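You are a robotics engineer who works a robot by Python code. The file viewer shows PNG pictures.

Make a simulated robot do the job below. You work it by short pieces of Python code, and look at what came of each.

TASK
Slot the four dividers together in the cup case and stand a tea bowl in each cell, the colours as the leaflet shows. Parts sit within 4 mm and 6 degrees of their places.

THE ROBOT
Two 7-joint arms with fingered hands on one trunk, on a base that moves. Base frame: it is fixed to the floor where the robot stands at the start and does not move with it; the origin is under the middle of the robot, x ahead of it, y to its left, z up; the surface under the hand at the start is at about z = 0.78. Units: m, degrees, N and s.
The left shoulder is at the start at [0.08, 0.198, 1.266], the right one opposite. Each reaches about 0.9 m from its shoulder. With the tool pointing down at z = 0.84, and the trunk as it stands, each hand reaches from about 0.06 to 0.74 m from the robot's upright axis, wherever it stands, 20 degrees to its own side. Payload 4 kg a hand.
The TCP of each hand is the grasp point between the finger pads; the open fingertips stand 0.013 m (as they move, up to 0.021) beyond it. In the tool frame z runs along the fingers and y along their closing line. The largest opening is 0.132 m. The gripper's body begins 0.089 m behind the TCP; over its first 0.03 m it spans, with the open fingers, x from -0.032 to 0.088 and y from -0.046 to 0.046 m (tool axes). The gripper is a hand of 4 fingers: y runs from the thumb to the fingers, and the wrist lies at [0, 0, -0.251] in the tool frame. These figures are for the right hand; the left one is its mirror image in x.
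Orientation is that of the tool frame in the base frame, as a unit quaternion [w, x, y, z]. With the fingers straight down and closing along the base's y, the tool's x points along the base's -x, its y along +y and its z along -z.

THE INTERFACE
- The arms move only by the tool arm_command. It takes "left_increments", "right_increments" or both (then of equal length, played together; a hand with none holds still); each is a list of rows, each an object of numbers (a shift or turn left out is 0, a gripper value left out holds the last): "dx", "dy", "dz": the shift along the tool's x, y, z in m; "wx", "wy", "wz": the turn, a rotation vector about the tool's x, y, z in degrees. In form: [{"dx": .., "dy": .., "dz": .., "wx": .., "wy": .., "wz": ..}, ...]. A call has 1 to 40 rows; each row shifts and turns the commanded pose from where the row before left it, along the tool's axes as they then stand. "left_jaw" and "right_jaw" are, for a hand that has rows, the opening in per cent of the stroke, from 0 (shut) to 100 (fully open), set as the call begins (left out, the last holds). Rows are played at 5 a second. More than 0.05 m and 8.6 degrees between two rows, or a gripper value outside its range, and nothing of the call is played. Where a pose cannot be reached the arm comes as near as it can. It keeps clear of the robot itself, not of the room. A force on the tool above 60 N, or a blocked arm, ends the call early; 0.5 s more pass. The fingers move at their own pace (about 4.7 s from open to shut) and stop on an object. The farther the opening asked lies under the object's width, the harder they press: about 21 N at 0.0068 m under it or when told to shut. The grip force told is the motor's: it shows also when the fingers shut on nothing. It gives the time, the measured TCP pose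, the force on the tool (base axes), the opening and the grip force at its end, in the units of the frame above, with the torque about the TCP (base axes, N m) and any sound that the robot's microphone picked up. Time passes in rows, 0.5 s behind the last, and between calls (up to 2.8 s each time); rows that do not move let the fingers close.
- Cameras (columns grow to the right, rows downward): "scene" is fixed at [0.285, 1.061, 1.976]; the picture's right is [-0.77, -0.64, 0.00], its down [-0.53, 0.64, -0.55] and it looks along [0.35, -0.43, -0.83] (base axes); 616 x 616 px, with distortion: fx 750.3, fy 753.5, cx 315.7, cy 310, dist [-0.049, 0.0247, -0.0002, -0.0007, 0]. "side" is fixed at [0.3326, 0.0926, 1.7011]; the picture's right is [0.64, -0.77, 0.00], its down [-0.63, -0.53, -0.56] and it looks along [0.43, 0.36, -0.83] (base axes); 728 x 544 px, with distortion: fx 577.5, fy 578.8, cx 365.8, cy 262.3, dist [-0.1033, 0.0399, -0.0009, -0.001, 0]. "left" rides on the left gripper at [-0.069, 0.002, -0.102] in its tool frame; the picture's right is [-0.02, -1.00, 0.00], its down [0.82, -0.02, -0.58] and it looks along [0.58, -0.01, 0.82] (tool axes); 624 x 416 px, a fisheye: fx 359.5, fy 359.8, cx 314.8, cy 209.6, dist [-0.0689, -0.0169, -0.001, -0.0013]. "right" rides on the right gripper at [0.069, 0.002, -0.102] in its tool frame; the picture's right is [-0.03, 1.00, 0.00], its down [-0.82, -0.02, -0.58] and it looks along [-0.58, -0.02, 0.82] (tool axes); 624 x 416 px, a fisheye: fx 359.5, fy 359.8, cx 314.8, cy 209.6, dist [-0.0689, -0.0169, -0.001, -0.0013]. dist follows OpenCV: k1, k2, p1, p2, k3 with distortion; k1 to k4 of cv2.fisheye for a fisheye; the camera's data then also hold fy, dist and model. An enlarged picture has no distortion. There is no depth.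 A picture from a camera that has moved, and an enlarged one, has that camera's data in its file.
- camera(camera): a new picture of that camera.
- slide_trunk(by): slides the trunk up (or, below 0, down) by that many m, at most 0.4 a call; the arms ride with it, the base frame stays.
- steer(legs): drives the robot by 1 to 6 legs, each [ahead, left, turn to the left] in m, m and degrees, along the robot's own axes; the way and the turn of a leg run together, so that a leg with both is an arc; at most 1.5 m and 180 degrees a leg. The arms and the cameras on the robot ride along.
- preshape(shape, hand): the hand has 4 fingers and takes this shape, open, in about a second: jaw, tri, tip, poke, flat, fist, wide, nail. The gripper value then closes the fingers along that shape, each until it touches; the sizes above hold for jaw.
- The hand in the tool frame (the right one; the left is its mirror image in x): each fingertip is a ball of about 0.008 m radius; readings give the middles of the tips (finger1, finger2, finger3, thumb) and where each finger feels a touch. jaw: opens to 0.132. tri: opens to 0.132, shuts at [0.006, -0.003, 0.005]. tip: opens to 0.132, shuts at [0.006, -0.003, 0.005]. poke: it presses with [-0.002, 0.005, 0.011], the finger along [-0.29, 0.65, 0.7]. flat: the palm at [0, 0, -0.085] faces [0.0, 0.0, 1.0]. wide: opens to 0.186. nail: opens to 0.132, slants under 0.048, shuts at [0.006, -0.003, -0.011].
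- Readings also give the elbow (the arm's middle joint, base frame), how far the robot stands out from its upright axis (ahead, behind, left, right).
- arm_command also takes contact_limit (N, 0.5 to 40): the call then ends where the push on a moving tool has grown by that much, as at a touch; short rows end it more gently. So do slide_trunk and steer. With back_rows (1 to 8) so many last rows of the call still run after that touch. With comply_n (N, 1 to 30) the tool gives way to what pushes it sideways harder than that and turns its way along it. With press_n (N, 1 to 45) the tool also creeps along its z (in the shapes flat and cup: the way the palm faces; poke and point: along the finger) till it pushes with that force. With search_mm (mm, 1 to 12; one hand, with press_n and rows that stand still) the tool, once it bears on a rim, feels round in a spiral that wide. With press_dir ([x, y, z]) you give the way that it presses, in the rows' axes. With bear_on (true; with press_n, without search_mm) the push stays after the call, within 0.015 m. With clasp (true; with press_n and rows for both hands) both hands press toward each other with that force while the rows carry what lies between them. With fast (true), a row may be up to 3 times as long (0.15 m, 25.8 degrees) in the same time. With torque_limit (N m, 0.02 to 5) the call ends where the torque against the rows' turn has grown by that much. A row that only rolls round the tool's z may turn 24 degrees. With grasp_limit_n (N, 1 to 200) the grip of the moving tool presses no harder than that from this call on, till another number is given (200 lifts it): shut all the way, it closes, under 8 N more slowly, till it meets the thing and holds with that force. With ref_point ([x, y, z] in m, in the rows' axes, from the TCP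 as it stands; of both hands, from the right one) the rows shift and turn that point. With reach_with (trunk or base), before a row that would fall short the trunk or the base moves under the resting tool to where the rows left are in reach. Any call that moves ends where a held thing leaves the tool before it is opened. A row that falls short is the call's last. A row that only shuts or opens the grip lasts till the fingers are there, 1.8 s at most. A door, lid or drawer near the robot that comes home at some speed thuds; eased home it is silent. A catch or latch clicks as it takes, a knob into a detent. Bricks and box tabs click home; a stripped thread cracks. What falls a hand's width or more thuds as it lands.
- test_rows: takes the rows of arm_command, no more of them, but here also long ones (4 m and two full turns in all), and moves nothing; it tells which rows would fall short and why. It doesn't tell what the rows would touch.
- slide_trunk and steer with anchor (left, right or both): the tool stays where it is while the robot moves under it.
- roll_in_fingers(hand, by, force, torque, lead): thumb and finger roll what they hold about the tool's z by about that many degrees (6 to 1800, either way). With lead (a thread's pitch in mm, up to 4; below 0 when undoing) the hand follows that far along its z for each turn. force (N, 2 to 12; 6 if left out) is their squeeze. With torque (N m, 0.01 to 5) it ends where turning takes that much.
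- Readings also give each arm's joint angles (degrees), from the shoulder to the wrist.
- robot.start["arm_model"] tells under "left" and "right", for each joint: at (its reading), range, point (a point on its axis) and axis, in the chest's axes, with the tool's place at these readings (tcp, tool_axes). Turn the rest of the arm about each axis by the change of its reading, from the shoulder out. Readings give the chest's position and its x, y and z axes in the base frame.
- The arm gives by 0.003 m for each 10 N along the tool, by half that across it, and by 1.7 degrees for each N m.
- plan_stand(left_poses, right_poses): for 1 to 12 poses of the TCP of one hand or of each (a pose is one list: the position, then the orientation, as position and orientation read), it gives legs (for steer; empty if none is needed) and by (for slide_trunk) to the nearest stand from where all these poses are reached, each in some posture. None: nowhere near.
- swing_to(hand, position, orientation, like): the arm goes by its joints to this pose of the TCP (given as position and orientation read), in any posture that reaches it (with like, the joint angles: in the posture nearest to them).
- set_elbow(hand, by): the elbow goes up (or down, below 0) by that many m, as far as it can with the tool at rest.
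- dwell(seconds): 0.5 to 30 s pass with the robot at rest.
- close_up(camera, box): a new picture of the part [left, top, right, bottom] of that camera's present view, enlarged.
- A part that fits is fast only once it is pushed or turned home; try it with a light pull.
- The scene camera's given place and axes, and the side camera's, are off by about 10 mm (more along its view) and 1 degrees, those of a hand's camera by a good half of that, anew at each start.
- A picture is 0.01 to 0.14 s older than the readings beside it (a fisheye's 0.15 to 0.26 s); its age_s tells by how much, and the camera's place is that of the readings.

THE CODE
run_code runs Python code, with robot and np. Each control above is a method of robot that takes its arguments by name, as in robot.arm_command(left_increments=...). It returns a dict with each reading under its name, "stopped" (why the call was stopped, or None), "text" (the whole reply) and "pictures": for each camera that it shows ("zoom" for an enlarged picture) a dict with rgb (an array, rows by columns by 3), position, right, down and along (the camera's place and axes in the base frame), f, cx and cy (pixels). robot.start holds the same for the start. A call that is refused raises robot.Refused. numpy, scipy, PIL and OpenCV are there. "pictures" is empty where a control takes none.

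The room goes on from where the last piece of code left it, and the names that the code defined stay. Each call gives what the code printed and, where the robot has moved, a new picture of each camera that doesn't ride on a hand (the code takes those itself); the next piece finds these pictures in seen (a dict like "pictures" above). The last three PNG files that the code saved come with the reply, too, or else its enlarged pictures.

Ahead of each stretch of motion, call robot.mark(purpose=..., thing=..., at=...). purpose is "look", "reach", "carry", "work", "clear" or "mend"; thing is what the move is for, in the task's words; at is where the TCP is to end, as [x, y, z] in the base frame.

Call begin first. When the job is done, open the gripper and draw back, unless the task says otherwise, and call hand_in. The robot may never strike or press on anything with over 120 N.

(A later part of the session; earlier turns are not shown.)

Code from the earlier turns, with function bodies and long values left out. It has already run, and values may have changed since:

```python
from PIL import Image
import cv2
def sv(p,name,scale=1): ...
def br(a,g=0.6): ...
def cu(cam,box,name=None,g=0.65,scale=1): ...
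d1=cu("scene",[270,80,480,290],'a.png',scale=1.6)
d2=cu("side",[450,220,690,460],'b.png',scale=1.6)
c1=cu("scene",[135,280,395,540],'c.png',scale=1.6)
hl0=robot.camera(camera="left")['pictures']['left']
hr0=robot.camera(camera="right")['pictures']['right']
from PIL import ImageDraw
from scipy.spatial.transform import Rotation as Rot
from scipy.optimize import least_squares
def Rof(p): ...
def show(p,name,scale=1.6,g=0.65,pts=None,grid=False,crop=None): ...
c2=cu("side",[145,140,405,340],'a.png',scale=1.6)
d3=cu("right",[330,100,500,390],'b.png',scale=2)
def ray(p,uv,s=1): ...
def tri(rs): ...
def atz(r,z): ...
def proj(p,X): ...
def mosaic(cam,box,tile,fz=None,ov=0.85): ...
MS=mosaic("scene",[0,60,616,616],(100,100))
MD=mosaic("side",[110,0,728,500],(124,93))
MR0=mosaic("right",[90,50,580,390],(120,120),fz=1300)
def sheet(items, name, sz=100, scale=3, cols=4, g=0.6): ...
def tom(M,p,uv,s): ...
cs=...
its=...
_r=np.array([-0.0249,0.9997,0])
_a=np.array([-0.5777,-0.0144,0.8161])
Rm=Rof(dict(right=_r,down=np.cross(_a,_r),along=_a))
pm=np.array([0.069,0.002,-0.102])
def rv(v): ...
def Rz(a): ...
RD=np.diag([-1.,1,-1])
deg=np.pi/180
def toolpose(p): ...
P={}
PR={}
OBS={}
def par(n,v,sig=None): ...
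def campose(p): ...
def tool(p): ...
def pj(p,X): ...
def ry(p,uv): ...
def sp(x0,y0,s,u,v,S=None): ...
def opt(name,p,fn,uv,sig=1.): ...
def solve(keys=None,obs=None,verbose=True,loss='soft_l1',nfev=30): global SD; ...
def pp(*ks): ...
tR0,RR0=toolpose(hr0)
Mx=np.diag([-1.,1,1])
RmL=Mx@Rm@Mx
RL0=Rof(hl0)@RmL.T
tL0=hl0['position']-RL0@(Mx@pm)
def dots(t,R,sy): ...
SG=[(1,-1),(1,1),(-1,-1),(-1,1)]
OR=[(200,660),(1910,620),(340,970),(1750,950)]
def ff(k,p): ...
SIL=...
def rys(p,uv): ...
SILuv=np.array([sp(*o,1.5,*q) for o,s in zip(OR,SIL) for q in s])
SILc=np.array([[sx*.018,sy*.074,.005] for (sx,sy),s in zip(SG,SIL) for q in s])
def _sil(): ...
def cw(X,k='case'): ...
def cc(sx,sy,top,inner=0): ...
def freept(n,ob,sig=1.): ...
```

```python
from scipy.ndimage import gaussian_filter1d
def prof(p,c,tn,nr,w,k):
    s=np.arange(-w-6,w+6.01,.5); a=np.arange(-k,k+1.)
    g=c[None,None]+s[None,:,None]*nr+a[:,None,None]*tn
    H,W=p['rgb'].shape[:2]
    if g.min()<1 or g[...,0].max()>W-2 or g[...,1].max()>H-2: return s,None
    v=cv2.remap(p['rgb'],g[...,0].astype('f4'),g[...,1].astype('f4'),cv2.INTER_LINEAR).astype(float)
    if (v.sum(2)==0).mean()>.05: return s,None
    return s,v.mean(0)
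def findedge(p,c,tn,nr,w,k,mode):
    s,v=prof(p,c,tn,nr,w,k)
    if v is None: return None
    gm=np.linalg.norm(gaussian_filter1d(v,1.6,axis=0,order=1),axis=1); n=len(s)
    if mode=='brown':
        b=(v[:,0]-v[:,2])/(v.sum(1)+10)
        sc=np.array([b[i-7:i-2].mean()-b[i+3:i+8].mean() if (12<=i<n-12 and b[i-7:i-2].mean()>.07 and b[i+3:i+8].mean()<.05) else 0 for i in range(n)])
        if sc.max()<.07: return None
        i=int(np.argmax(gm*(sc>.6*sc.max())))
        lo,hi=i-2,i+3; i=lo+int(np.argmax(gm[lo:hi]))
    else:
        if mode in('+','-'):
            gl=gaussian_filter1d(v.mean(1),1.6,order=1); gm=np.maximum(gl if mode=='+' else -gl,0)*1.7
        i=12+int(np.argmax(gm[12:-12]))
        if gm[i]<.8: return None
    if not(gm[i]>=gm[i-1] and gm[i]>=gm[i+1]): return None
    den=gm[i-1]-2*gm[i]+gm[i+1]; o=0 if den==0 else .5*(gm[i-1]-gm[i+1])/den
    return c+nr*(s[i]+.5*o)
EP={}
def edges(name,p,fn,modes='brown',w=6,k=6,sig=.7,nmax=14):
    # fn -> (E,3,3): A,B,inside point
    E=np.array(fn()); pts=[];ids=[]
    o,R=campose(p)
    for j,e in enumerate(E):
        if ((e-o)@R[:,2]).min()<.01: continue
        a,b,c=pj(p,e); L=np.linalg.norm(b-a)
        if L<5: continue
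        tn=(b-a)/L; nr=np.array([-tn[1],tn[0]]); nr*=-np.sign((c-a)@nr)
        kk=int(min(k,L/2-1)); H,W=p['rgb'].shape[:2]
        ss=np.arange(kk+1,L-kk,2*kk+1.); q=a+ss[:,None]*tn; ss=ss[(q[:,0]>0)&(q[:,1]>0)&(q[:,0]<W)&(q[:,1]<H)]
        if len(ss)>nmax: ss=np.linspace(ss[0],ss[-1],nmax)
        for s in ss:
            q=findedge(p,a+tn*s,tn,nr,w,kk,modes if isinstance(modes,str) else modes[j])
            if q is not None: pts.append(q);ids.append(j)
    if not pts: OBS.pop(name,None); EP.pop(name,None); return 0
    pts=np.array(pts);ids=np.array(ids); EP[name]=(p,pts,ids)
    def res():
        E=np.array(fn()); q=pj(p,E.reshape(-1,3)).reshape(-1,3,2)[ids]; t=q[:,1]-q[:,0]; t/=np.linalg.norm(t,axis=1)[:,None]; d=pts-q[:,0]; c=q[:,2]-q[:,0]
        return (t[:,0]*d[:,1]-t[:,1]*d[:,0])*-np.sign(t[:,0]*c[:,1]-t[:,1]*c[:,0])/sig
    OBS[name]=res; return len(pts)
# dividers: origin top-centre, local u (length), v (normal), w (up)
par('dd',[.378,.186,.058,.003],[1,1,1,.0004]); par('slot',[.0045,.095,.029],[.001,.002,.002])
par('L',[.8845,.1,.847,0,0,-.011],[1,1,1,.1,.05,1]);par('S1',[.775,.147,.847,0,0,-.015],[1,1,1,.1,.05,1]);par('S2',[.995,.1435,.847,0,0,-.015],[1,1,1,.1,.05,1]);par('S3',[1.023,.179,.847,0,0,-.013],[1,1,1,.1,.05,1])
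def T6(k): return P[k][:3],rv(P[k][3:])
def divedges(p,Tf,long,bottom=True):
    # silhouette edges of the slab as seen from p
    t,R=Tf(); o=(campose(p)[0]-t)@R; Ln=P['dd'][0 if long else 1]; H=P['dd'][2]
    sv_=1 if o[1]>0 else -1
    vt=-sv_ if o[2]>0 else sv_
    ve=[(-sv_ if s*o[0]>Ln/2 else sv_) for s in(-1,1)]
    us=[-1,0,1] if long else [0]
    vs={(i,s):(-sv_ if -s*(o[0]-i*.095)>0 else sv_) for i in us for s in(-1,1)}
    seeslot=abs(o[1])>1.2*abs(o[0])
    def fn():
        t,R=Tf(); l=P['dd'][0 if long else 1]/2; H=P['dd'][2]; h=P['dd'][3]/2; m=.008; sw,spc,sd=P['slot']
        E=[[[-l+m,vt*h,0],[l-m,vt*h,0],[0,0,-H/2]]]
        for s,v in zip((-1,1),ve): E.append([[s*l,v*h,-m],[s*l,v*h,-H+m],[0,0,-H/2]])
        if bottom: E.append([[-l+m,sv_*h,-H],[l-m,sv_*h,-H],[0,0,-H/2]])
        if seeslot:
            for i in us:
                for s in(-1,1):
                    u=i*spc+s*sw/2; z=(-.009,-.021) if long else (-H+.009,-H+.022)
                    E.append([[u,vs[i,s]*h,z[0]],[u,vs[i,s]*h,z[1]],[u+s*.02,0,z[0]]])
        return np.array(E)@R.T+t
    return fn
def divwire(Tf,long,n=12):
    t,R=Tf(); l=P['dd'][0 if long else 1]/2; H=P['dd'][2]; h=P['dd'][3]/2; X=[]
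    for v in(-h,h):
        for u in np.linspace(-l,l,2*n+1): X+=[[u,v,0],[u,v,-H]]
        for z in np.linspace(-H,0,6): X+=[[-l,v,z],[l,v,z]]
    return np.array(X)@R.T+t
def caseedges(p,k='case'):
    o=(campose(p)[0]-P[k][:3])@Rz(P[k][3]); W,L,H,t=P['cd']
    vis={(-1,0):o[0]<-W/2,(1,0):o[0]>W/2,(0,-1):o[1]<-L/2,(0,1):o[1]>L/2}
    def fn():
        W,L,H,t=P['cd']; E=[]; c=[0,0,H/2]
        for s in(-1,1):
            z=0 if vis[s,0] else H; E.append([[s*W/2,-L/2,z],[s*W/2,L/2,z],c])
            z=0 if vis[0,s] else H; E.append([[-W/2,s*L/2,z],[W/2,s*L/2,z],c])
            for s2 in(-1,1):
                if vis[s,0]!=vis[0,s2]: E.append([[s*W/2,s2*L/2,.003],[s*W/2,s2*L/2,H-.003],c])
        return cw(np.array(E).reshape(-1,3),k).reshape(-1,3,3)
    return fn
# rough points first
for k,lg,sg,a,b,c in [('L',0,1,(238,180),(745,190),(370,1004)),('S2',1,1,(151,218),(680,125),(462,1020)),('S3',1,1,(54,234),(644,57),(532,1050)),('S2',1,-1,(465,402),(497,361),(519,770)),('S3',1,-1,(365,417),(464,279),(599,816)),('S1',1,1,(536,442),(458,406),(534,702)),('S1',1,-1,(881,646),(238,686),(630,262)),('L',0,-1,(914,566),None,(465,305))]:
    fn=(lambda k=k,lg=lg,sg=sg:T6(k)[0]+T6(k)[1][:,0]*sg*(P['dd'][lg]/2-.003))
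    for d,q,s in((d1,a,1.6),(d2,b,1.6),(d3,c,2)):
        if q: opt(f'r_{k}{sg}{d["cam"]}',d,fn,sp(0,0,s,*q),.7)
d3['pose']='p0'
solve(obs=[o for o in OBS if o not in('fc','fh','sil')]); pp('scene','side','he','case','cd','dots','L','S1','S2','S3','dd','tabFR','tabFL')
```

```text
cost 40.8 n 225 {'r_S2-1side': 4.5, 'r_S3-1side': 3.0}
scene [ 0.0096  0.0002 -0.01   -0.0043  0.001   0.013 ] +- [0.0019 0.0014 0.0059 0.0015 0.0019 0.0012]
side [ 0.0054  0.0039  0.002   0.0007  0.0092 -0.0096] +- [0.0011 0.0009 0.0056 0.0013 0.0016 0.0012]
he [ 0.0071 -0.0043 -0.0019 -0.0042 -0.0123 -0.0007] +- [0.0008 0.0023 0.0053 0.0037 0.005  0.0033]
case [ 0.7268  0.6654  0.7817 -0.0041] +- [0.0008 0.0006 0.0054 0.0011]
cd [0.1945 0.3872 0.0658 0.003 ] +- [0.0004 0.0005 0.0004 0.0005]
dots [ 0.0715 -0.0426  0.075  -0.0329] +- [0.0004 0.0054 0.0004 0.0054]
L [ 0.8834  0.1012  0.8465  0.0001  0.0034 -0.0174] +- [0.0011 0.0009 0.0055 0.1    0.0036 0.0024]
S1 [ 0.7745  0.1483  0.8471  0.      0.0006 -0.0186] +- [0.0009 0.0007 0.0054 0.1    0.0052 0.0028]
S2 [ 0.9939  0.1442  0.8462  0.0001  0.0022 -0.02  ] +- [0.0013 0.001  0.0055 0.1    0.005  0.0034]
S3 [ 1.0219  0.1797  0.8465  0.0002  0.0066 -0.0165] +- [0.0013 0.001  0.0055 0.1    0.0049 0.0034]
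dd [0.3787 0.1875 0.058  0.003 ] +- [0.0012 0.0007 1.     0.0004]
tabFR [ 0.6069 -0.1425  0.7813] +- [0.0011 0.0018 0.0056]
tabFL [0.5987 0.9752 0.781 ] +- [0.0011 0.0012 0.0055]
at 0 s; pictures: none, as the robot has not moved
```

```python
for o in list(OBS):
    if o.startswith('r_'): del OBS[o]
def static_edges(p,tag,ks=('L','S1','S2','S3'),w=8,case=True,ck='case',sig=.7):
    n={}
    for k in ks: n[k]=edges(f'e_{k}_{tag}',p,divedges(p,lambda k=k:T6(k),k[0]=='L'),w=w,sig=sig)
    if case: n['case']=edges(f'e_{ck}_{tag}',p,caseedges(p,ck),w=w,sig=sig)
    return n
for w in(14,6,4):
    for p,tag in((MS,'S'),(MD,'D'),(MR0,'R0')): print(static_edges(p,tag,w=w,case=tag!='R0'))
    solve(obs=[o for o in OBS if o not in('fc','fh','sil')])
pp('scene','side','he','case','cd','dots','L','S1','S2','S3','dd','slot')
solve(nfev=60)
pp('scene','side','he','case','cd','dots','L','S1','S2','S3','dd','slot','rt','fc','fh')
def epts(p): return np.concatenate([v[1] for v in EP.values() if v[0] is p])
show(MS,'a.png',1,crop=[1700,330,2900,1130],pts=epts(MS))
show(MR0,'b.png',1.2,crop=[1250,650,1750,1680],pts=epts(MR0))
show(MD,'c.png',1,crop=[2050,1350,3000,2500],pts=epts(MD))
```

```text
{'L': 33, 'S1': 28, 'S2': 21, 'S3': 25, 'case': 71}
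{'L': 28, 'S1': 36, 'S2': 37, 'S3': 39, 'case': 68}
{'L': 36, 'S1': 38, 'S2': 39, 'S3': 40}
cost 449.9 n 718 {'dDR': 1.3, 'e_S3_S': 6.6, 'e_S3_D': 1.4, 'e_case_D': 1.9, 'e_L_R0': 2.2, 'e_S1_R0': 5.0, 'e_S2_R0': 5.5}
{'L': 34, 'S1': 28, 'S2': 21, 'S3': 24, 'case': 71}
{'L': 28, 'S1': 36, 'S2': 37, 'S3': 39, 'case': 67}
{'L': 38, 'S1': 36, 'S2': 35, 'S3': 41}
cost 218.3 n 714 {'e_L_S': 1.8, 'e_S3_S': 1.7, 'e_S3_D': 1.4, 'e_L_R0': 2.4}
{'L': 33, 'S1': 28, 'S2': 22, 'S3': 24, 'case': 71}
{'L': 28, 'S1': 36, 'S2': 37, 'S3': 39, 'case': 67}
{'L': 37, 'S1': 36, 'S2': 36, 'S3': 41}
cost 194.9 n 714 {'e_S3_S': 1.7, 'e_L_R0': 2.0}
scene [ 0.0048 -0.0005 -0.0096 -0.001  -0.0024  0.0142] +- [0.0012 0.0009 0.0053 0.0009 0.0011 0.0009]
side [ 0.0034  0.0059  0.005   0.001   0.0129 -0.0104] +- [0.0007 0.0006 0.0052 0.0008 0.001  0.0009]
he [ 0.0075 -0.0018 -0.0011 -0.0117 -0.0198 -0.001 ] +- [0.0005 0.0007 0.0051 0.0021 0.0018 0.0016]
case [ 0.728   0.6648  0.7839 -0.0037] +- [0.0005 0.0005 0.0052 0.001 ]
cd [0.1948 0.3867 0.0654 0.003 ] +- [0.0002 0.0004 0.0002 0.0005]
dots [ 0.0716 -0.0453  0.075  -0.0357] +- [0.0003 0.0052 0.0003 0.0052]
L [ 0.8858  0.1001  0.849  -0.0038  0.0002 -0.0217] +- [0.0007 0.0006 0.0053 0.002  0.0013 0.001 ]
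S1 [ 0.7768  0.1474  0.8485 -0.0037  0.0012 -0.0215] +- [0.0006 0.0005 0.0052 0.0017 0.0021 0.0011]
S2 [ 0.9967  0.1427  0.849  -0.0032  0.0011 -0.0214] +- [0.0008 0.0007 0.0053 0.0019 0.0028 0.0011]
S3 [ 1.025   0.1785  0.8486 -0.0051 -0.0016 -0.021 ] +- [0.0008 0.0007 0.0053 0.0018 0.0025 0.0011]
dd [0.379  0.1869 0.06   0.0027] +- [0.0005 0.0003 0.0003 0.0001]
slot [0.0038 0.096  0.029 ] +- [0.0002 0.0002 0.002 ]
cost 210.8 n 755 {'dDR': 1.5, 'e_S3_S': 1.7, 'e_L_R0': 2.1, 'e_S2_R0': 1.3}
scene [ 0.0039 -0.0009 -0.014  -0.0013 -0.0034  0.0146] +- [0.0011 0.001  0.0018 0.0009 0.001  0.0008]
side [ 0.0028  0.0062  0.0008  0.0005  0.014  -0.0103] +- [0.0007 0.0006 0.0014 0.0008 0.0009 0.0008]
he [ 0.007  -0.0039  0.0034 -0.009  -0.0187 -0.0009] +- [0.0002 0.0003 0.0006 0.0017 0.0016 0.0006]
case [ 0.7285  0.6649  0.7777 -0.0039] +- [0.0005 0.0004 0.001  0.0008]
cd [0.1951 0.3872 0.0655 0.003 ] +- [0.0002 0.0005 0.0002 0.0005]
dots [ 0.0711 -0.0392  0.0745 -0.0296] +- [0.0003 0.001  0.0003 0.001 ]
L [ 0.8869  0.0992  0.8422 -0.0028  0.0001 -0.022 ] +- [0.0006 0.0006 0.001  0.0018 0.0013 0.0009]
S1 [ 0.7776  0.1467  0.8419 -0.0029  0.0017 -0.0221] +- [0.0005 0.0005 0.001  0.0016 0.002  0.001 ]
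S2 [ 0.998   0.1418  0.8423 -0.0024  0.0013 -0.0217] +- [0.0008 0.0006 0.001  0.0018 0.0028 0.001 ]
S3 [ 1.0263  0.1777  0.842  -0.0042 -0.0001 -0.0212] +- [0.0008 0.0006 0.001  0.0017 0.0024 0.001 ]
dd [0.3796 0.1872 0.0599 0.0028] +- [0.0005 0.0003 0.0003 0.0001]
slot [0.0038 0.0962 0.029 ] +- [0.0002 0.0002 0.002 ]
rt [0.0087] +- [0.0003]
fc [0.0091 0.0727 0.0024] +- [0.0003 0.0004 0.0007]
fh [ 0.0099  0.0686 -0.0175] +- [0.0004 0.0004 0.0007]
at 0 s; pictures: a.png, b.png, c.png
```

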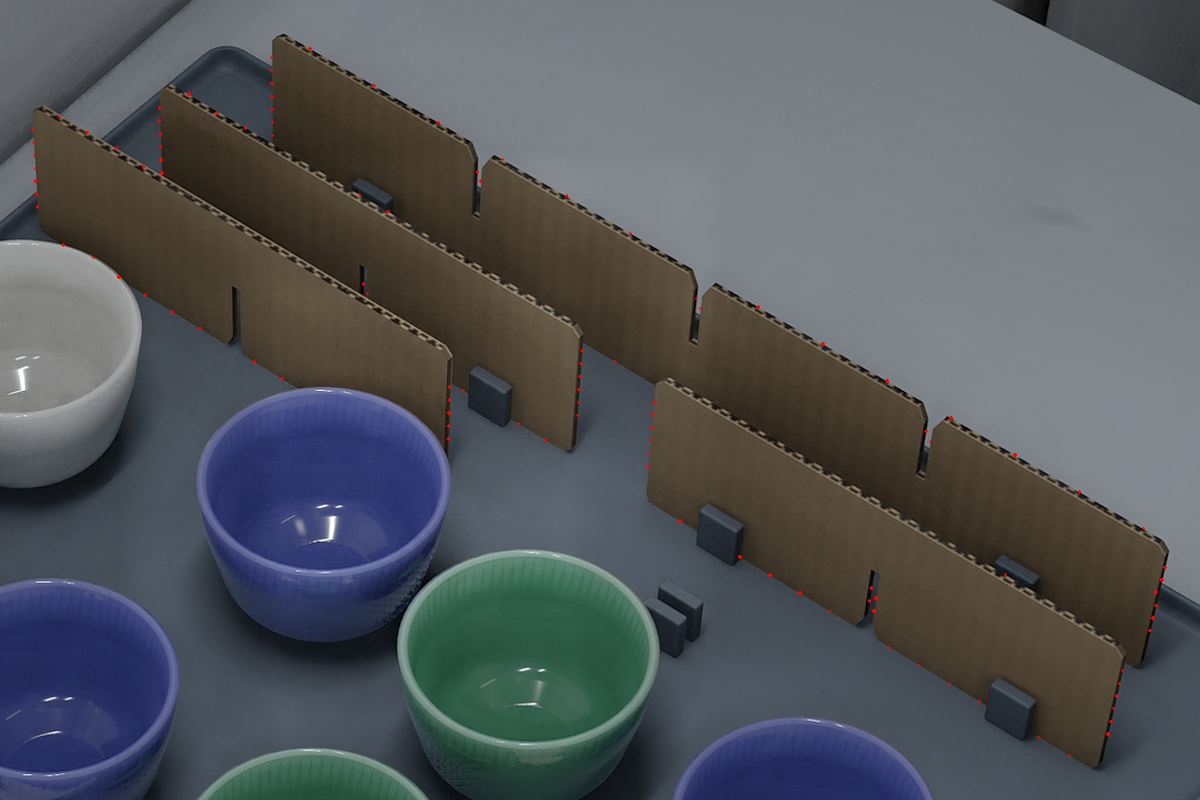

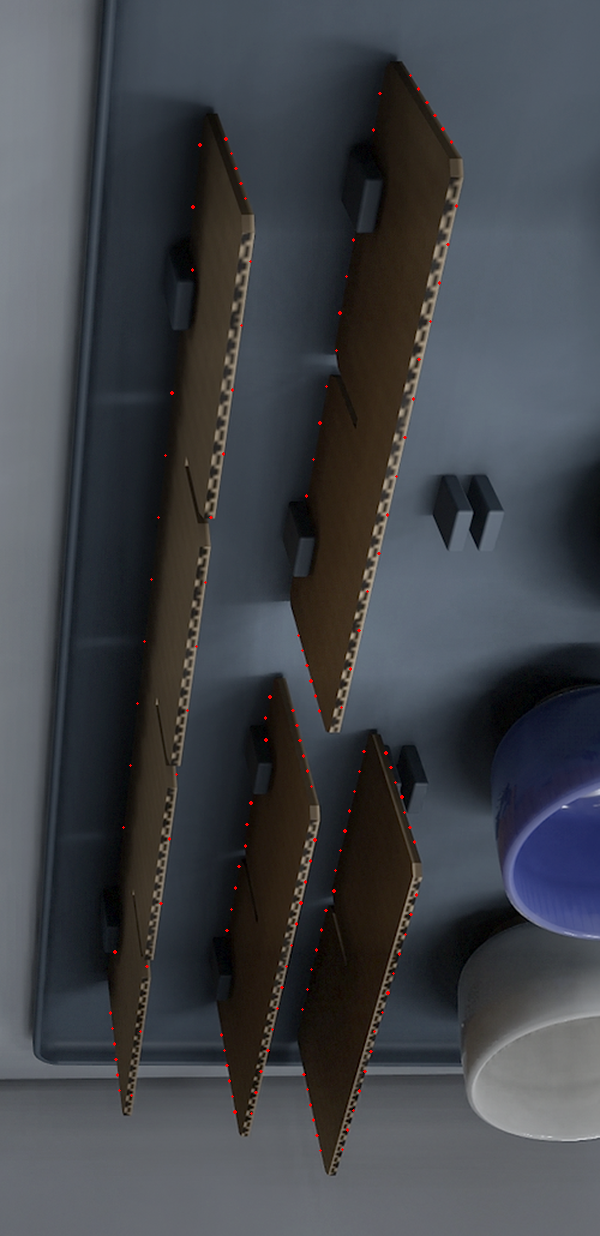

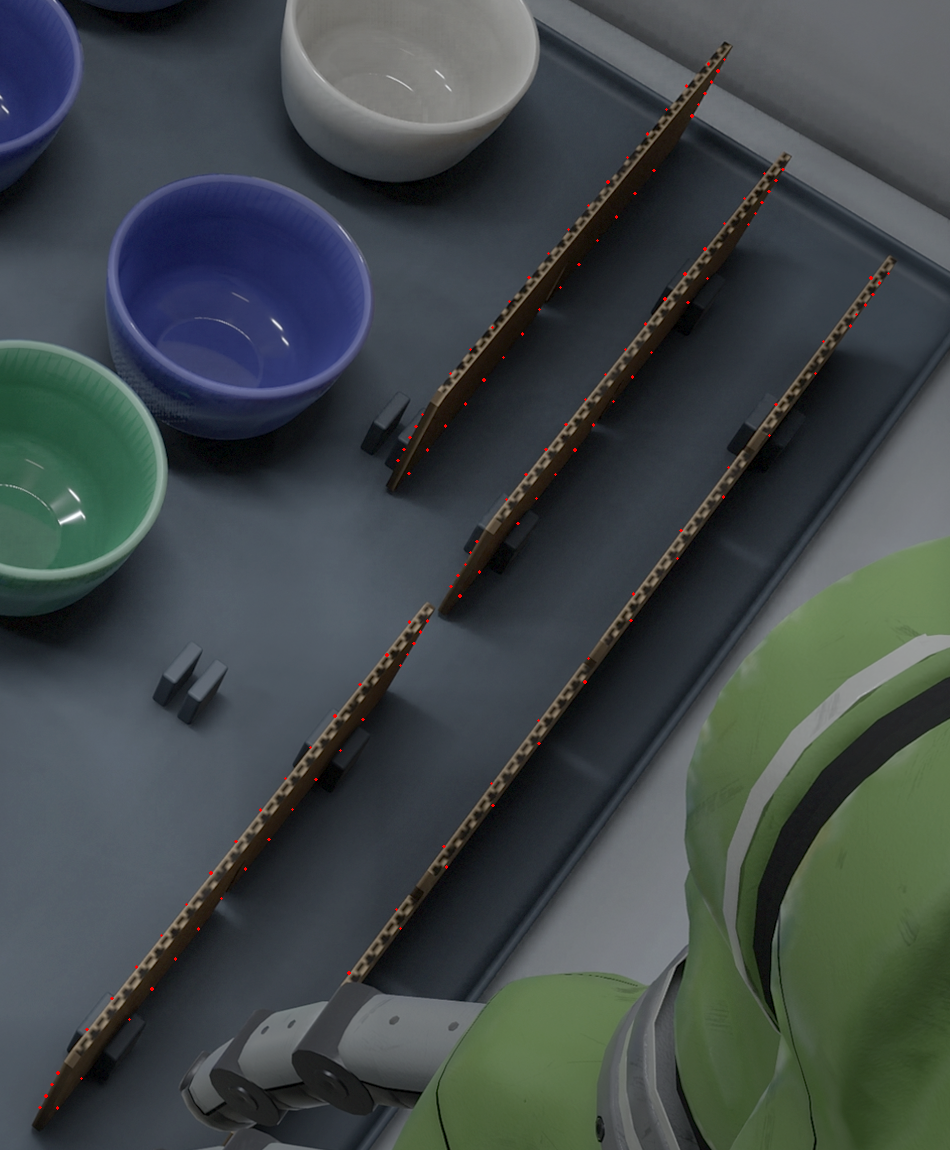

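```python
B0={'W1':((687,409),(473,551)),'G1':((604,351),(540,482)),'B1':((524,299),(601,420)),'B2':((449,248),(657,363)),
    'B3':((751,343),(557,617)),'G2':((668,290),(624,542)),'B4':((607,237),(687,490)),'W2':((515,193),(738,413))}
par('bd',[.0405,.0018,.833],[1,.0005,1])  # lip centre radius, lip radius, lip centre height
for k,(a,b) in B0.items():
    x,e=tri([ry(MS,np.array(a)/.3),ry(MD,np.array(b)/.3)]); par(k,x[:2]); print(k,x,np.array(e))
def rimobs(name,p,Cf,w=8,span=100,sig=.7,n=30,angs=None,mode='any'):
    # Cf -> centre, R of bowl rim plane ; outer silhouette of the lip on the side away from camera
    c,R=Cf(); o=campose(p)[0]; v=(c-o)@R; a0=np.arctan2(v[1],v[0]); pts=[]
    cu_=pj(p,c)[0]
    for a in (a0+np.linspace(-span,span,n)*deg if angs is None else angs):
        er=R@[np.cos(a),np.sin(a),0]; et=R@[-np.sin(a),np.cos(a),0]; X=c+P['bd'][0]*er
        nn=np.cross(et,X-o); nn/=np.linalg.norm(nn); nn*=np.sign(nn@er); X=X+nn*P['bd'][1]
        q,q2=pj(p,[X,X+.001*et]); tn=(q2-q)/np.linalg.norm(q2-q); nr=np.array([-tn[1],tn[0]]); nr*=np.sign((q-cu_)@nr)
        e=findedge(p,q,tn,nr,w,2,mode)
        if e is not None: pts.append(e)
    if not pts: return 0
    pts=np.array(pts); EP[name]=(p,pts,None)
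    def res():
        c,R=Cf(); o,d=rys(p,pts); o=(o-c)@R; d=d@R; s=-o[2]/d[:,2]; X=o+d*s[:,None]
        er=X/np.linalg.norm(X,axis=1)[:,None]; et=np.c_[-er[:,1],er[:,0],0*s]; nn=np.cross(et,d); nn/=np.linalg.norm(nn,axis=1)[:,None]; nn*=np.sign((nn*er).sum(1))[:,None]
        return (((X-er*P['bd'][0])*nn).sum(1)-P['bd'][1])/s*p['f']/sig
    OBS[name]=res; return len(pts)
def Cb(k): return lambda:(np.r_[P[k],P['bd'][2]],np.eye(3))
for w in(14,5,4):
    for k in B0:
        for p,t in((MS,'S'),(MD,'D')): rimobs(f'b_{k}_{t}',p,Cb(k),w=w,span=92,n=20)
    solve(keys=list(B0)+['bd'],obs=[o for o in OBS if o.startswith('b_')])
pp('bd',*B0)
# guides
def onplane(r,pt,n): o,d=r; return o+d*((pt-o)@n)/(d@n)
def toc(X,k='case'): return (np.array(X)-P[k][:3])@Rz(P[k][3])
for q in [(181,372),(272,433),(296,449),(387,513),(413,487)]: print('gR floor',toc(atz(ry(MS,sp(1960,1520,2.5,*q)),P['case'][2]+.003)))
for q in [(183,133),(256,183),(277,228),(302,243),(325,227),(399,280)]: print('gR face',toc(onplane(ry(MS,sp(1960,1520,2.5,*q)),cw([0,-.1846,0])[0],Rz(P['case'][3])[:,1])))
for q in [(274,497),(346,444),(366,428),(440,373),(191,260),(248,215),(280,233),(298,217),(305,173),(363,128)]: print('gL face',toc(onplane(ry(MD,sp(440,1000,2.5,*q)),cw([0,.1846,0])[0],Rz(P['case'][3])[:,1])))
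show(MS,'a.png',.9,crop=[1350,540,2700,1560],pts=epts(MS))
show(MD,'b.png',1,crop=[1400,1100,2650,2250],pts=epts(MD))
show(MR0,'c.png',2.5,crop=[1600,1180,1950,1630])
```

```text
W1 [0.7273 0.3748 0.8391] [0.0008 0.0008]
G1 [0.8362 0.3721 0.8436] [0.0014 0.0014]
B1 [0.9463 0.3704 0.8432] [0.0017 0.0017]
B2 [1.0554 0.3679 0.8452] [0.0025 0.0025]
B3 [0.7245 0.2664 0.8402] [0.0018 0.0018]
G2 [0.8351 0.2638 0.8418] [0.0015 0.0015]
B4 [0.9301 0.2481 0.8454] [0.0029 0.0029]
W2 [1.0538 0.2597 0.8447] [0.0021 0.0021]
cost 574.5 n 333 {'b_G1_D': 7.8, 'b_B1_S': 3.8, 'b_B1_D': 3.5, 'b_B2_S': 4.5, 'b_B2_D': 4.5, 'b_B3_S': 4.7, 'b_B3_D': 3.8, 'b_G2_S': 3.0, 'b_G2_D': 3.0, 'b_B4_S': 2.9, 'b_B4_D': 1.5, 'b_W2_D': 1.4}
cost 270.0 n 337 {'b_G1_D': 3.0, 'b_B1_S': 1.7, 'b_B2_S': 4.1, 'b_B2_D': 4.1, 'b_B3_S': 1.7, 'b_B3_D': 1.6, 'b_B4_D': 1.8, 'b_W2_D': 1.4}
cost 179.3 n 339 {'b_G1_D': 2.5, 'b_B1_S': 1.7, 'b_B2_D': 2.4, 'b_B3_S': 1.4, 'b_B3_D': 1.6, 'b_B4_D': 1.9, 'b_W2_D': 1.4}
bd [0.0398 0.0021 0.8384] +- [0.0004 0.0004 0.0002]
W1 [0.7271 0.3752] +- [0.0001 0.0001]
G1 [0.8371 0.3728] +- [0.0001 0.0001]
B1 [0.9472 0.3707] +- [0.0001 0.0001]
B2 [1.0576 0.3678] +- [0.0001 0.0001]
B3 [0.7246 0.2675] +- [0.0001 0.0001]
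G2 [0.835  0.2647] +- [0.0001 0.0001]
B4 [0.9312 0.2493] +- [0.0001 0.0001]
W2 [1.0554 0.2599] +- [0.0001 0.0001]
gR floor [ 0.016  -0.1851  0.003 ]
gR floor [ 0.002  -0.1852  0.003 ]
gR floor [-0.0017 -0.1852  0.003 ]
gR floor [-0.0159 -0.185   0.003 ]
gR floor [-0.0161 -0.1899  0.003 ]
gR face [ 0.0157 -0.1846  0.0571]
gR face [ 0.0047 -0.1846  0.057 ]
gR face [ 0.0014 -0.1846  0.0504]
gR face [-0.0023 -0.1846  0.0508]
gR face [-0.0057 -0.1846  0.0575]
gR face [-0.0167 -0.1846  0.0568]
gL face [-0.0158  0.1846  0.003 ]
gL face [-0.0021  0.1846  0.0028]
gL face [0.0018 0.1846 0.003 ]
gL face [0.0161 0.1846 0.0029]
gL face [-0.016   0.1846  0.0549]
gL face [-0.0054  0.1846  0.0555]
gL face [-0.0015  0.1846  0.0485]
gL face [0.002  0.1846 0.049 ]
gL face [0.0052 0.1846 0.0556]
gL face [0.0161 0.1846 0.0561]
at 0 s; pictures: a.png, b.png, c.png
```

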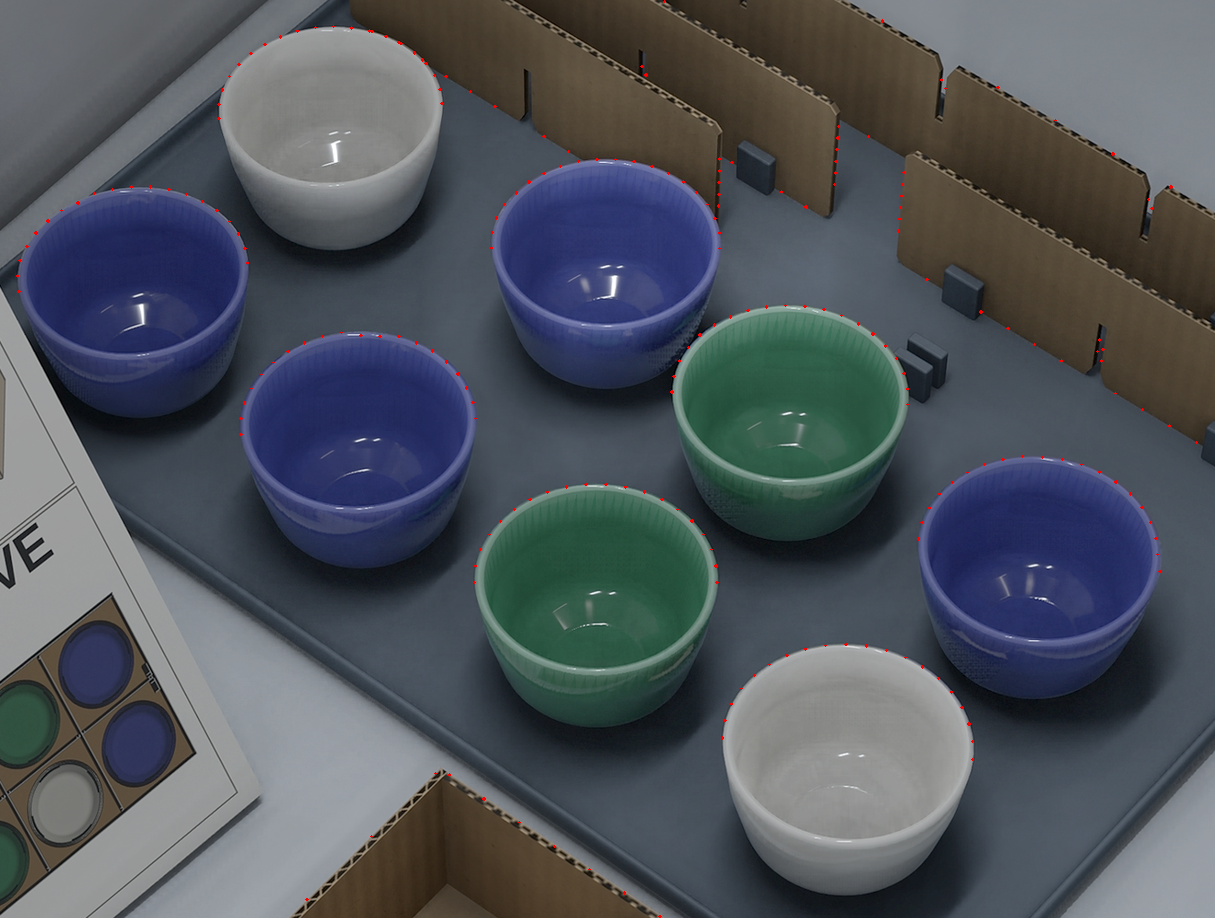

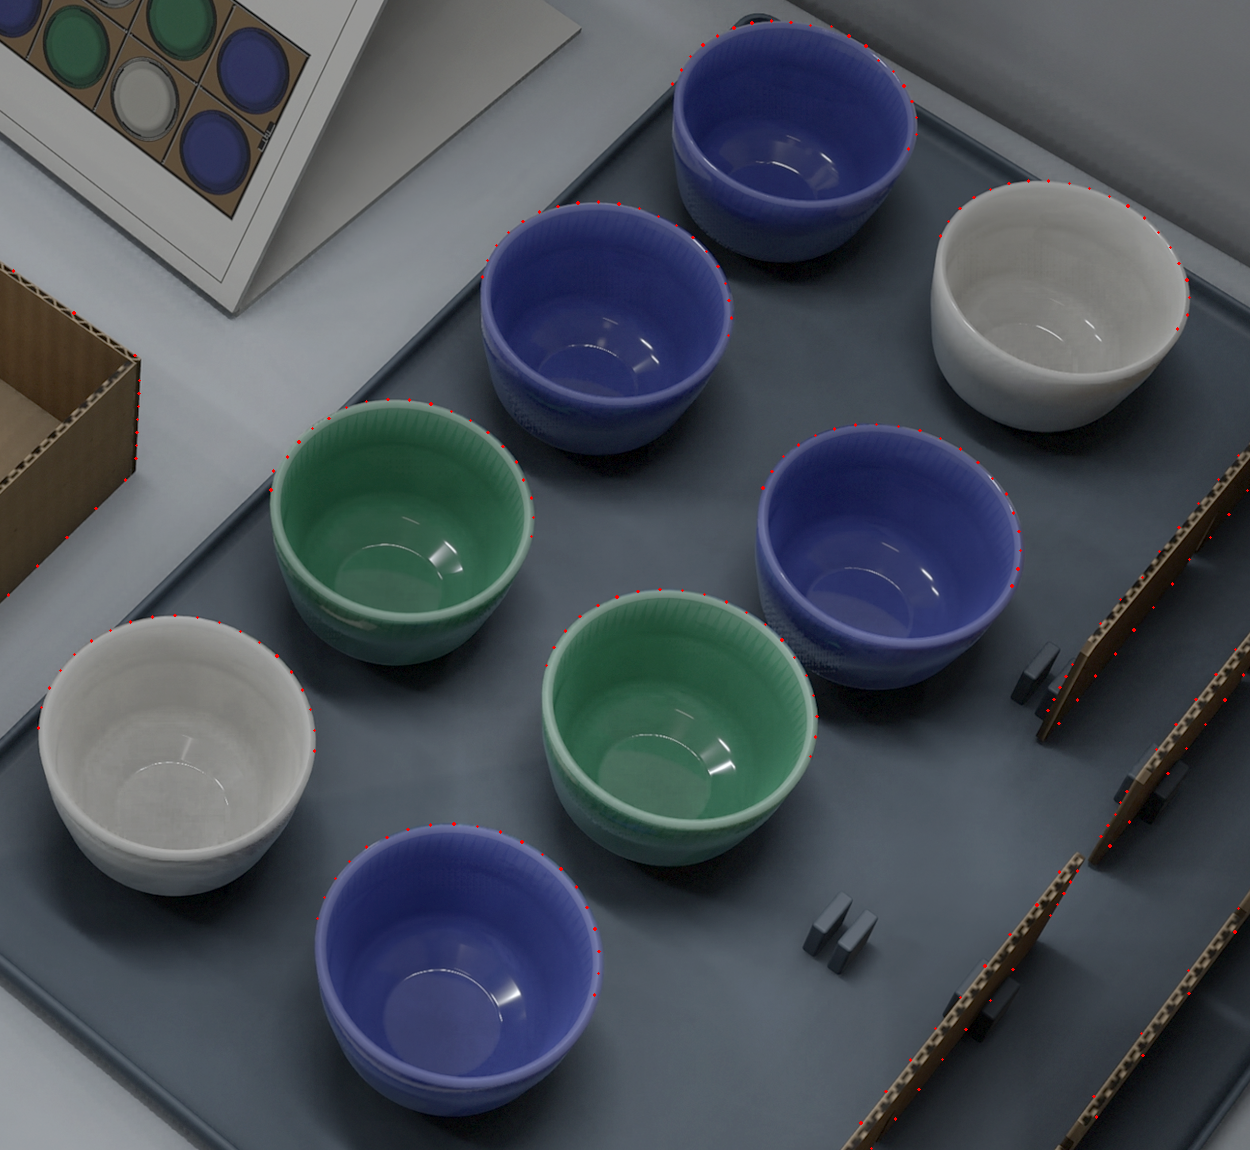

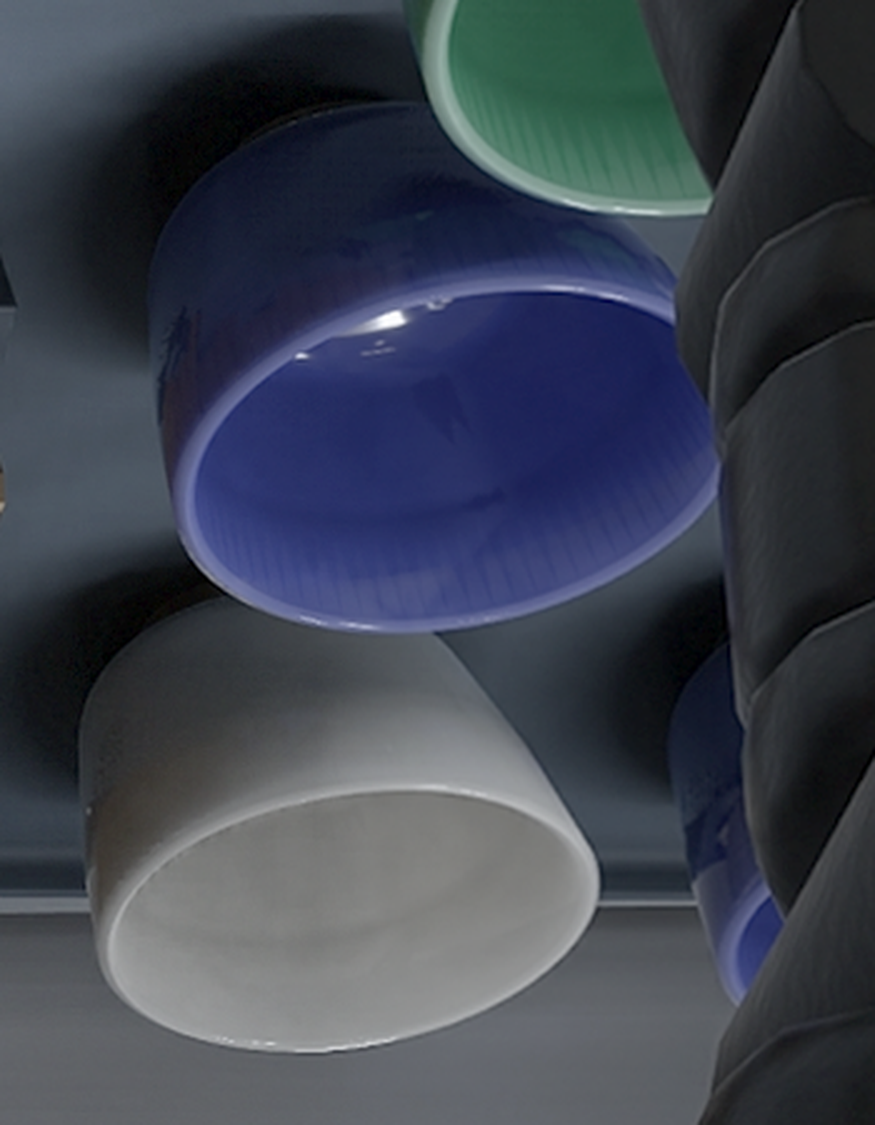

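```python
AM=robot.start['arm_model']['right']
def fk(q,am=AM):
    R=np.eye(3);t=np.zeros(3);pts=[]
    for i in range(7):
        a=np.array(am['axis'][i]);a=a/np.linalg.norm(a);p=np.array(am['point'][i]); pts.append(R@p+t)
        Ri=rv(a*(q[i]-am['at'][i])*deg); t=t+R@(p-Ri@p); R=R@Ri
    return R@np.array(am['tcp'])+t,R@np.array(am['tool_axes']).T,np.array(pts)
def ik(t,R,q0):
    lo,hi=np.array(AM['range']).T
    def f(q):
        a,b,_=fk(q); return np.r_[(a-t)*1000,Rot.from_matrix(b@R.T).as_rotvec()/deg*3,(q-q0)*.003]
    s=least_squares(f,np.clip(q0,lo+1,hi-1),bounds=(lo,hi)); return s.x,np.linalg.norm(s.fun[:6])
for dz in(-.44,-.38,-.32,-.26,-.2,-.14):
    out=[]
    for d in(.2,.25,.3,.4,.5,.58,.6,.62,.64,.66):
        q,e=ik(np.array([.0766+d,-.1993,dz]),RD,np.array([0,42,55,20,105,160,60.])); out.append(f'{d}:{e:.0f}')
    print(dz,out)
for d in(.2,.3,.4,.5,.6):
    for dz in(-.43,-.3):
        q,e=ik(np.array([.0766+d,-.1993,dz]),RD,np.array([0,42,55,20,105,160,60.])); print(d,dz,q.round(0),round(e,1),fk(q)[2][2:6,[0,2]].round(2).tolist())
def quat(R): q=Rot.from_matrix(R).as_quat(); return [float(q[3]),*map(float,q[:3])]
def RT(yaw): return Rz(yaw*deg)@RD
poses=[[.887,.099,.83]+quat(RT(0)),[1.026,.178,.83]+quat(RT(0)),[1.058,.368,.83]+quat(RT(45)),[1.058,.368,.93]+quat(RT(45)),[.776,.81,.83]+quat(RT(45)),[.68,.81,.93]+quat(RT(45)),[.68,.52,.83]+quat(RT(45))]
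print(robot.plan_stand(right_poses=poses)['text'])
# floor items from left camera
def fray(p,uv):
    K=np.array([[p['f'],0,p['cx']],[0,p['fy'],p['cy']],[0,0,1.]]); n=cv2.fisheye.undistortPoints(np.array([[uv]],float),K,np.array(p['dist']))[0,0]
    d=Rof(p)@np.r_[n,1]; return p['position'],d/np.linalg.norm(d)
print('cord end',atz(fray(hl0,(201,226)),0),'fan',atz(fray(hl0,(552,25)),0.02),atz(fray(hl0,(520,15)),0.0))
print('panelR',atz(ry(MR0,(409/.4,127/.4)),0),'panelL',atz(ry(MR0,(948/.4,92/.4)),0))
```

```text
-0.44 ['0.2:0', '0.25:0', '0.3:0', '0.4:0', '0.5:0', '0.58:0', '0.6:0', '0.62:1', '0.64:12', '0.66:23']
-0.38 ['0.2:0', '0.25:0', '0.3:0', '0.4:0', '0.5:0', '0.58:0', '0.6:0', '0.62:0', '0.64:3', '0.66:15']
-0.32 ['0.2:26', '0.25:9', '0.3:11', '0.4:0', '0.5:0', '0.58:0', '0.6:0', '0.62:0', '0.64:0', '0.66:9']
-0.26 ['0.2:57', '0.25:42', '0.3:40', '0.4:27', '0.5:0', '0.58:0', '0.6:0', '0.62:0', '0.64:0', '0.66:7']
-0.2 ['0.2:86', '0.25:73', '0.3:69', '0.4:58', '0.5:0', '0.58:0', '0.6:0', '0.62:0', '0.64:0', '0.66:9']
-0.14 ['0.2:113', '0.25:100', '0.3:187', '0.4:94', '0.5:16', '0.58:0', '0.6:0', '0.62:0', '0.64:2', '0.66:13']
0.2 -0.43 [  0. -52.  53. 113. 117. 152.  27.] 0.0 [[-0.06, -0.1], [-0.02, -0.27], [0.09, -0.26], [0.28, -0.18]]
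0.2 -0.3 [  0. -66.  72. 122. 106. 164.  16.] 36.4 [[-0.08, -0.07], [-0.02, -0.23], [0.08, -0.2], [0.24, -0.07]]
0.3 -0.43 [  0. -37.  63.  88. 117. 151.  27.] 0.0 [[-0.02, -0.13], [0.08, -0.27], [0.19, -0.26], [0.38, -0.18]]
0.3 -0.3 [ -0. -54.  95.  83. 106. 164.  16.] 20.9 [[-0.06, -0.1], [0.08, -0.2], [0.18, -0.18], [0.35, -0.06]]
0.4 -0.43 [  0. -15.  61.  65. 123. 144.  33.] 0.0 [[0.03, -0.16], [0.18, -0.25], [0.28, -0.25], [0.48, -0.18]]
0.4 -0.3 [ -0. -20.  95.  44. 106. 164.  16.] 3.7 [[0.02, -0.16], [0.19, -0.17], [0.29, -0.15], [0.47, -0.05]]
0.5 -0.43 [  0.  11.  49.  44. 132. 131.  42.] 0.0 [[0.11, -0.16], [0.27, -0.22], [0.38, -0.23], [0.58, -0.18]]
0.5 -0.3 [ -0.  12.  73.  28. 117. 151.  27.] 0.0 [[0.11, -0.16], [0.28, -0.14], [0.39, -0.13], [0.58, -0.05]]
0.6 -0.43 [  0.  49.  18.  23. 145. 110.  55.] 0.0 [[0.2, -0.11], [0.37, -0.14], [0.47, -0.18], [0.68, -0.18]]
0.6 -0.3 [ -0.  48.  34.  23. 130. 134.  40.] 0.0 [[0.2, -0.11], [0.37, -0.1], [0.48, -0.11], [0.68, -0.05]]
legs: [[0.45, 0.525, 0.0], [0.0, 0.0, 15.0]]
by: 0.0
cord end [-0.3643  0.9051  0.    ] fan [ 0.5679 -0.376   0.02  ] [ 0.5582 -0.2319  0.    ]
panelR [ 0.6889 -0.1022  0.    ] panelL [0.663  0.9344 0.    ]
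at 0 s; pictures: scene, side
```

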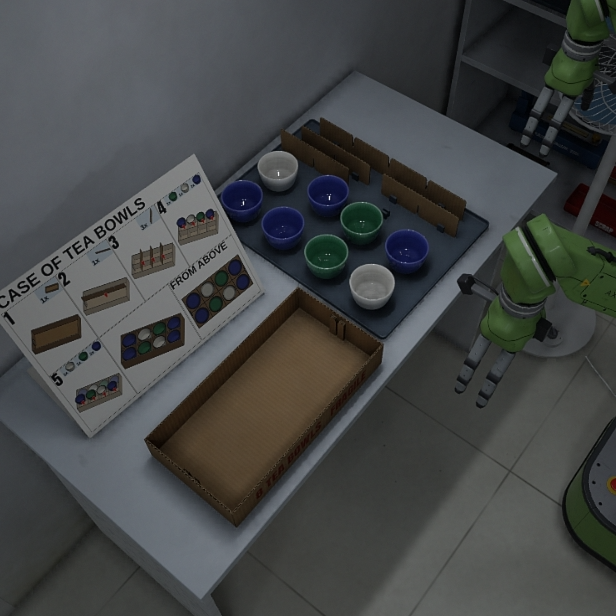

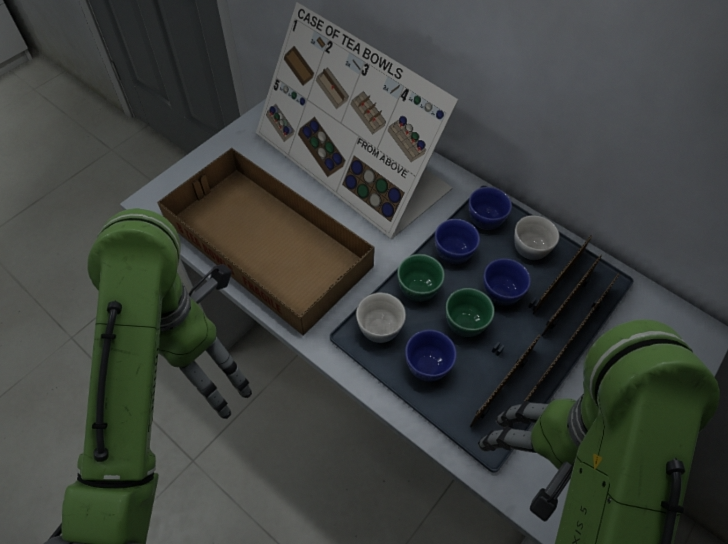

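```python
robot.mark(purpose="reach",thing="long divider (drive up to the table)",at=[0.764,0.846,1.06])
r=robot.steer(legs=[[0.432,0.371,35]]); print(r['text'])
h=robot.camera(camera="right")['pictures']['right']; print(toolpose(h)[0],Rot.from_matrix(toolpose(h)[1]@RD.T).as_rotvec()/deg)
show(h,'a.png',2)
```

```text
clock: 3.8
left_position: [0.3873, 1.1101, 0.995]
left_orientation: [-0.002, -0.303, 0.953, -0.001]
left_ft_force: [-0.1, 0.1, -0.3]
left_wrist_torque: [-0.01, -0.02, 0.0]
left_width: 0.1321
left_grip_force: 0.2
left_shape: jaw
left_fingertips: [[-0.0189, 0.0743, 0.005], [0.0184, 0.0736, 0.0049], [0.0174, -0.0745, 0.0048], [-0.0179, -0.0744, 0.0054]]
left_joint angles: [36.7, -4.4, 95.7, 26.5, 72.8, -162.5, 126.1]
left_elbow: [0.2937, 0.8346, 1.1394]
right_position: [0.7643, 0.8516, 1.0598]
right_orientation: [-0.001, -0.302, 0.953, -0.001]
right_ft_force: [-0.5, -0.2, -0.1]
right_wrist_torque: [0.0, -0.04, 0.01]
right_width: 0.1316
right_grip_force: 0.1
right_shape: jaw
right_fingertips: [[0.0172, 0.0743, 0.0047], [-0.018, 0.0735, 0.006], [-0.0175, -0.0743, 0.0052], [0.018, -0.074, 0.005]]
right_joint angles: [-24.3, 42.9, 55.0, 20.3, 105.5, 164.1, 39.8]
right_elbow: [0.6178, 0.6043, 1.2021]
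trunk travel left (down, up): [-0.675, 0.165]
robot x, y, heading: [0.296, 0.4782, 35.1]
stands out: [0.658, 0.275, 0.547, 0.285]
chest position: [0.2981, 0.485, 1.2651]
chest axes: [[0.8172, 0.5763, -0.0035], [-0.5763, 0.8172, -0.0022], [0.0016, 0.0038, 1.0]]
[0.7642 0.8522 1.0589] [-0.1402  0.1064 35.0811]
at 4 s; pictures: scene, side, a.png
```

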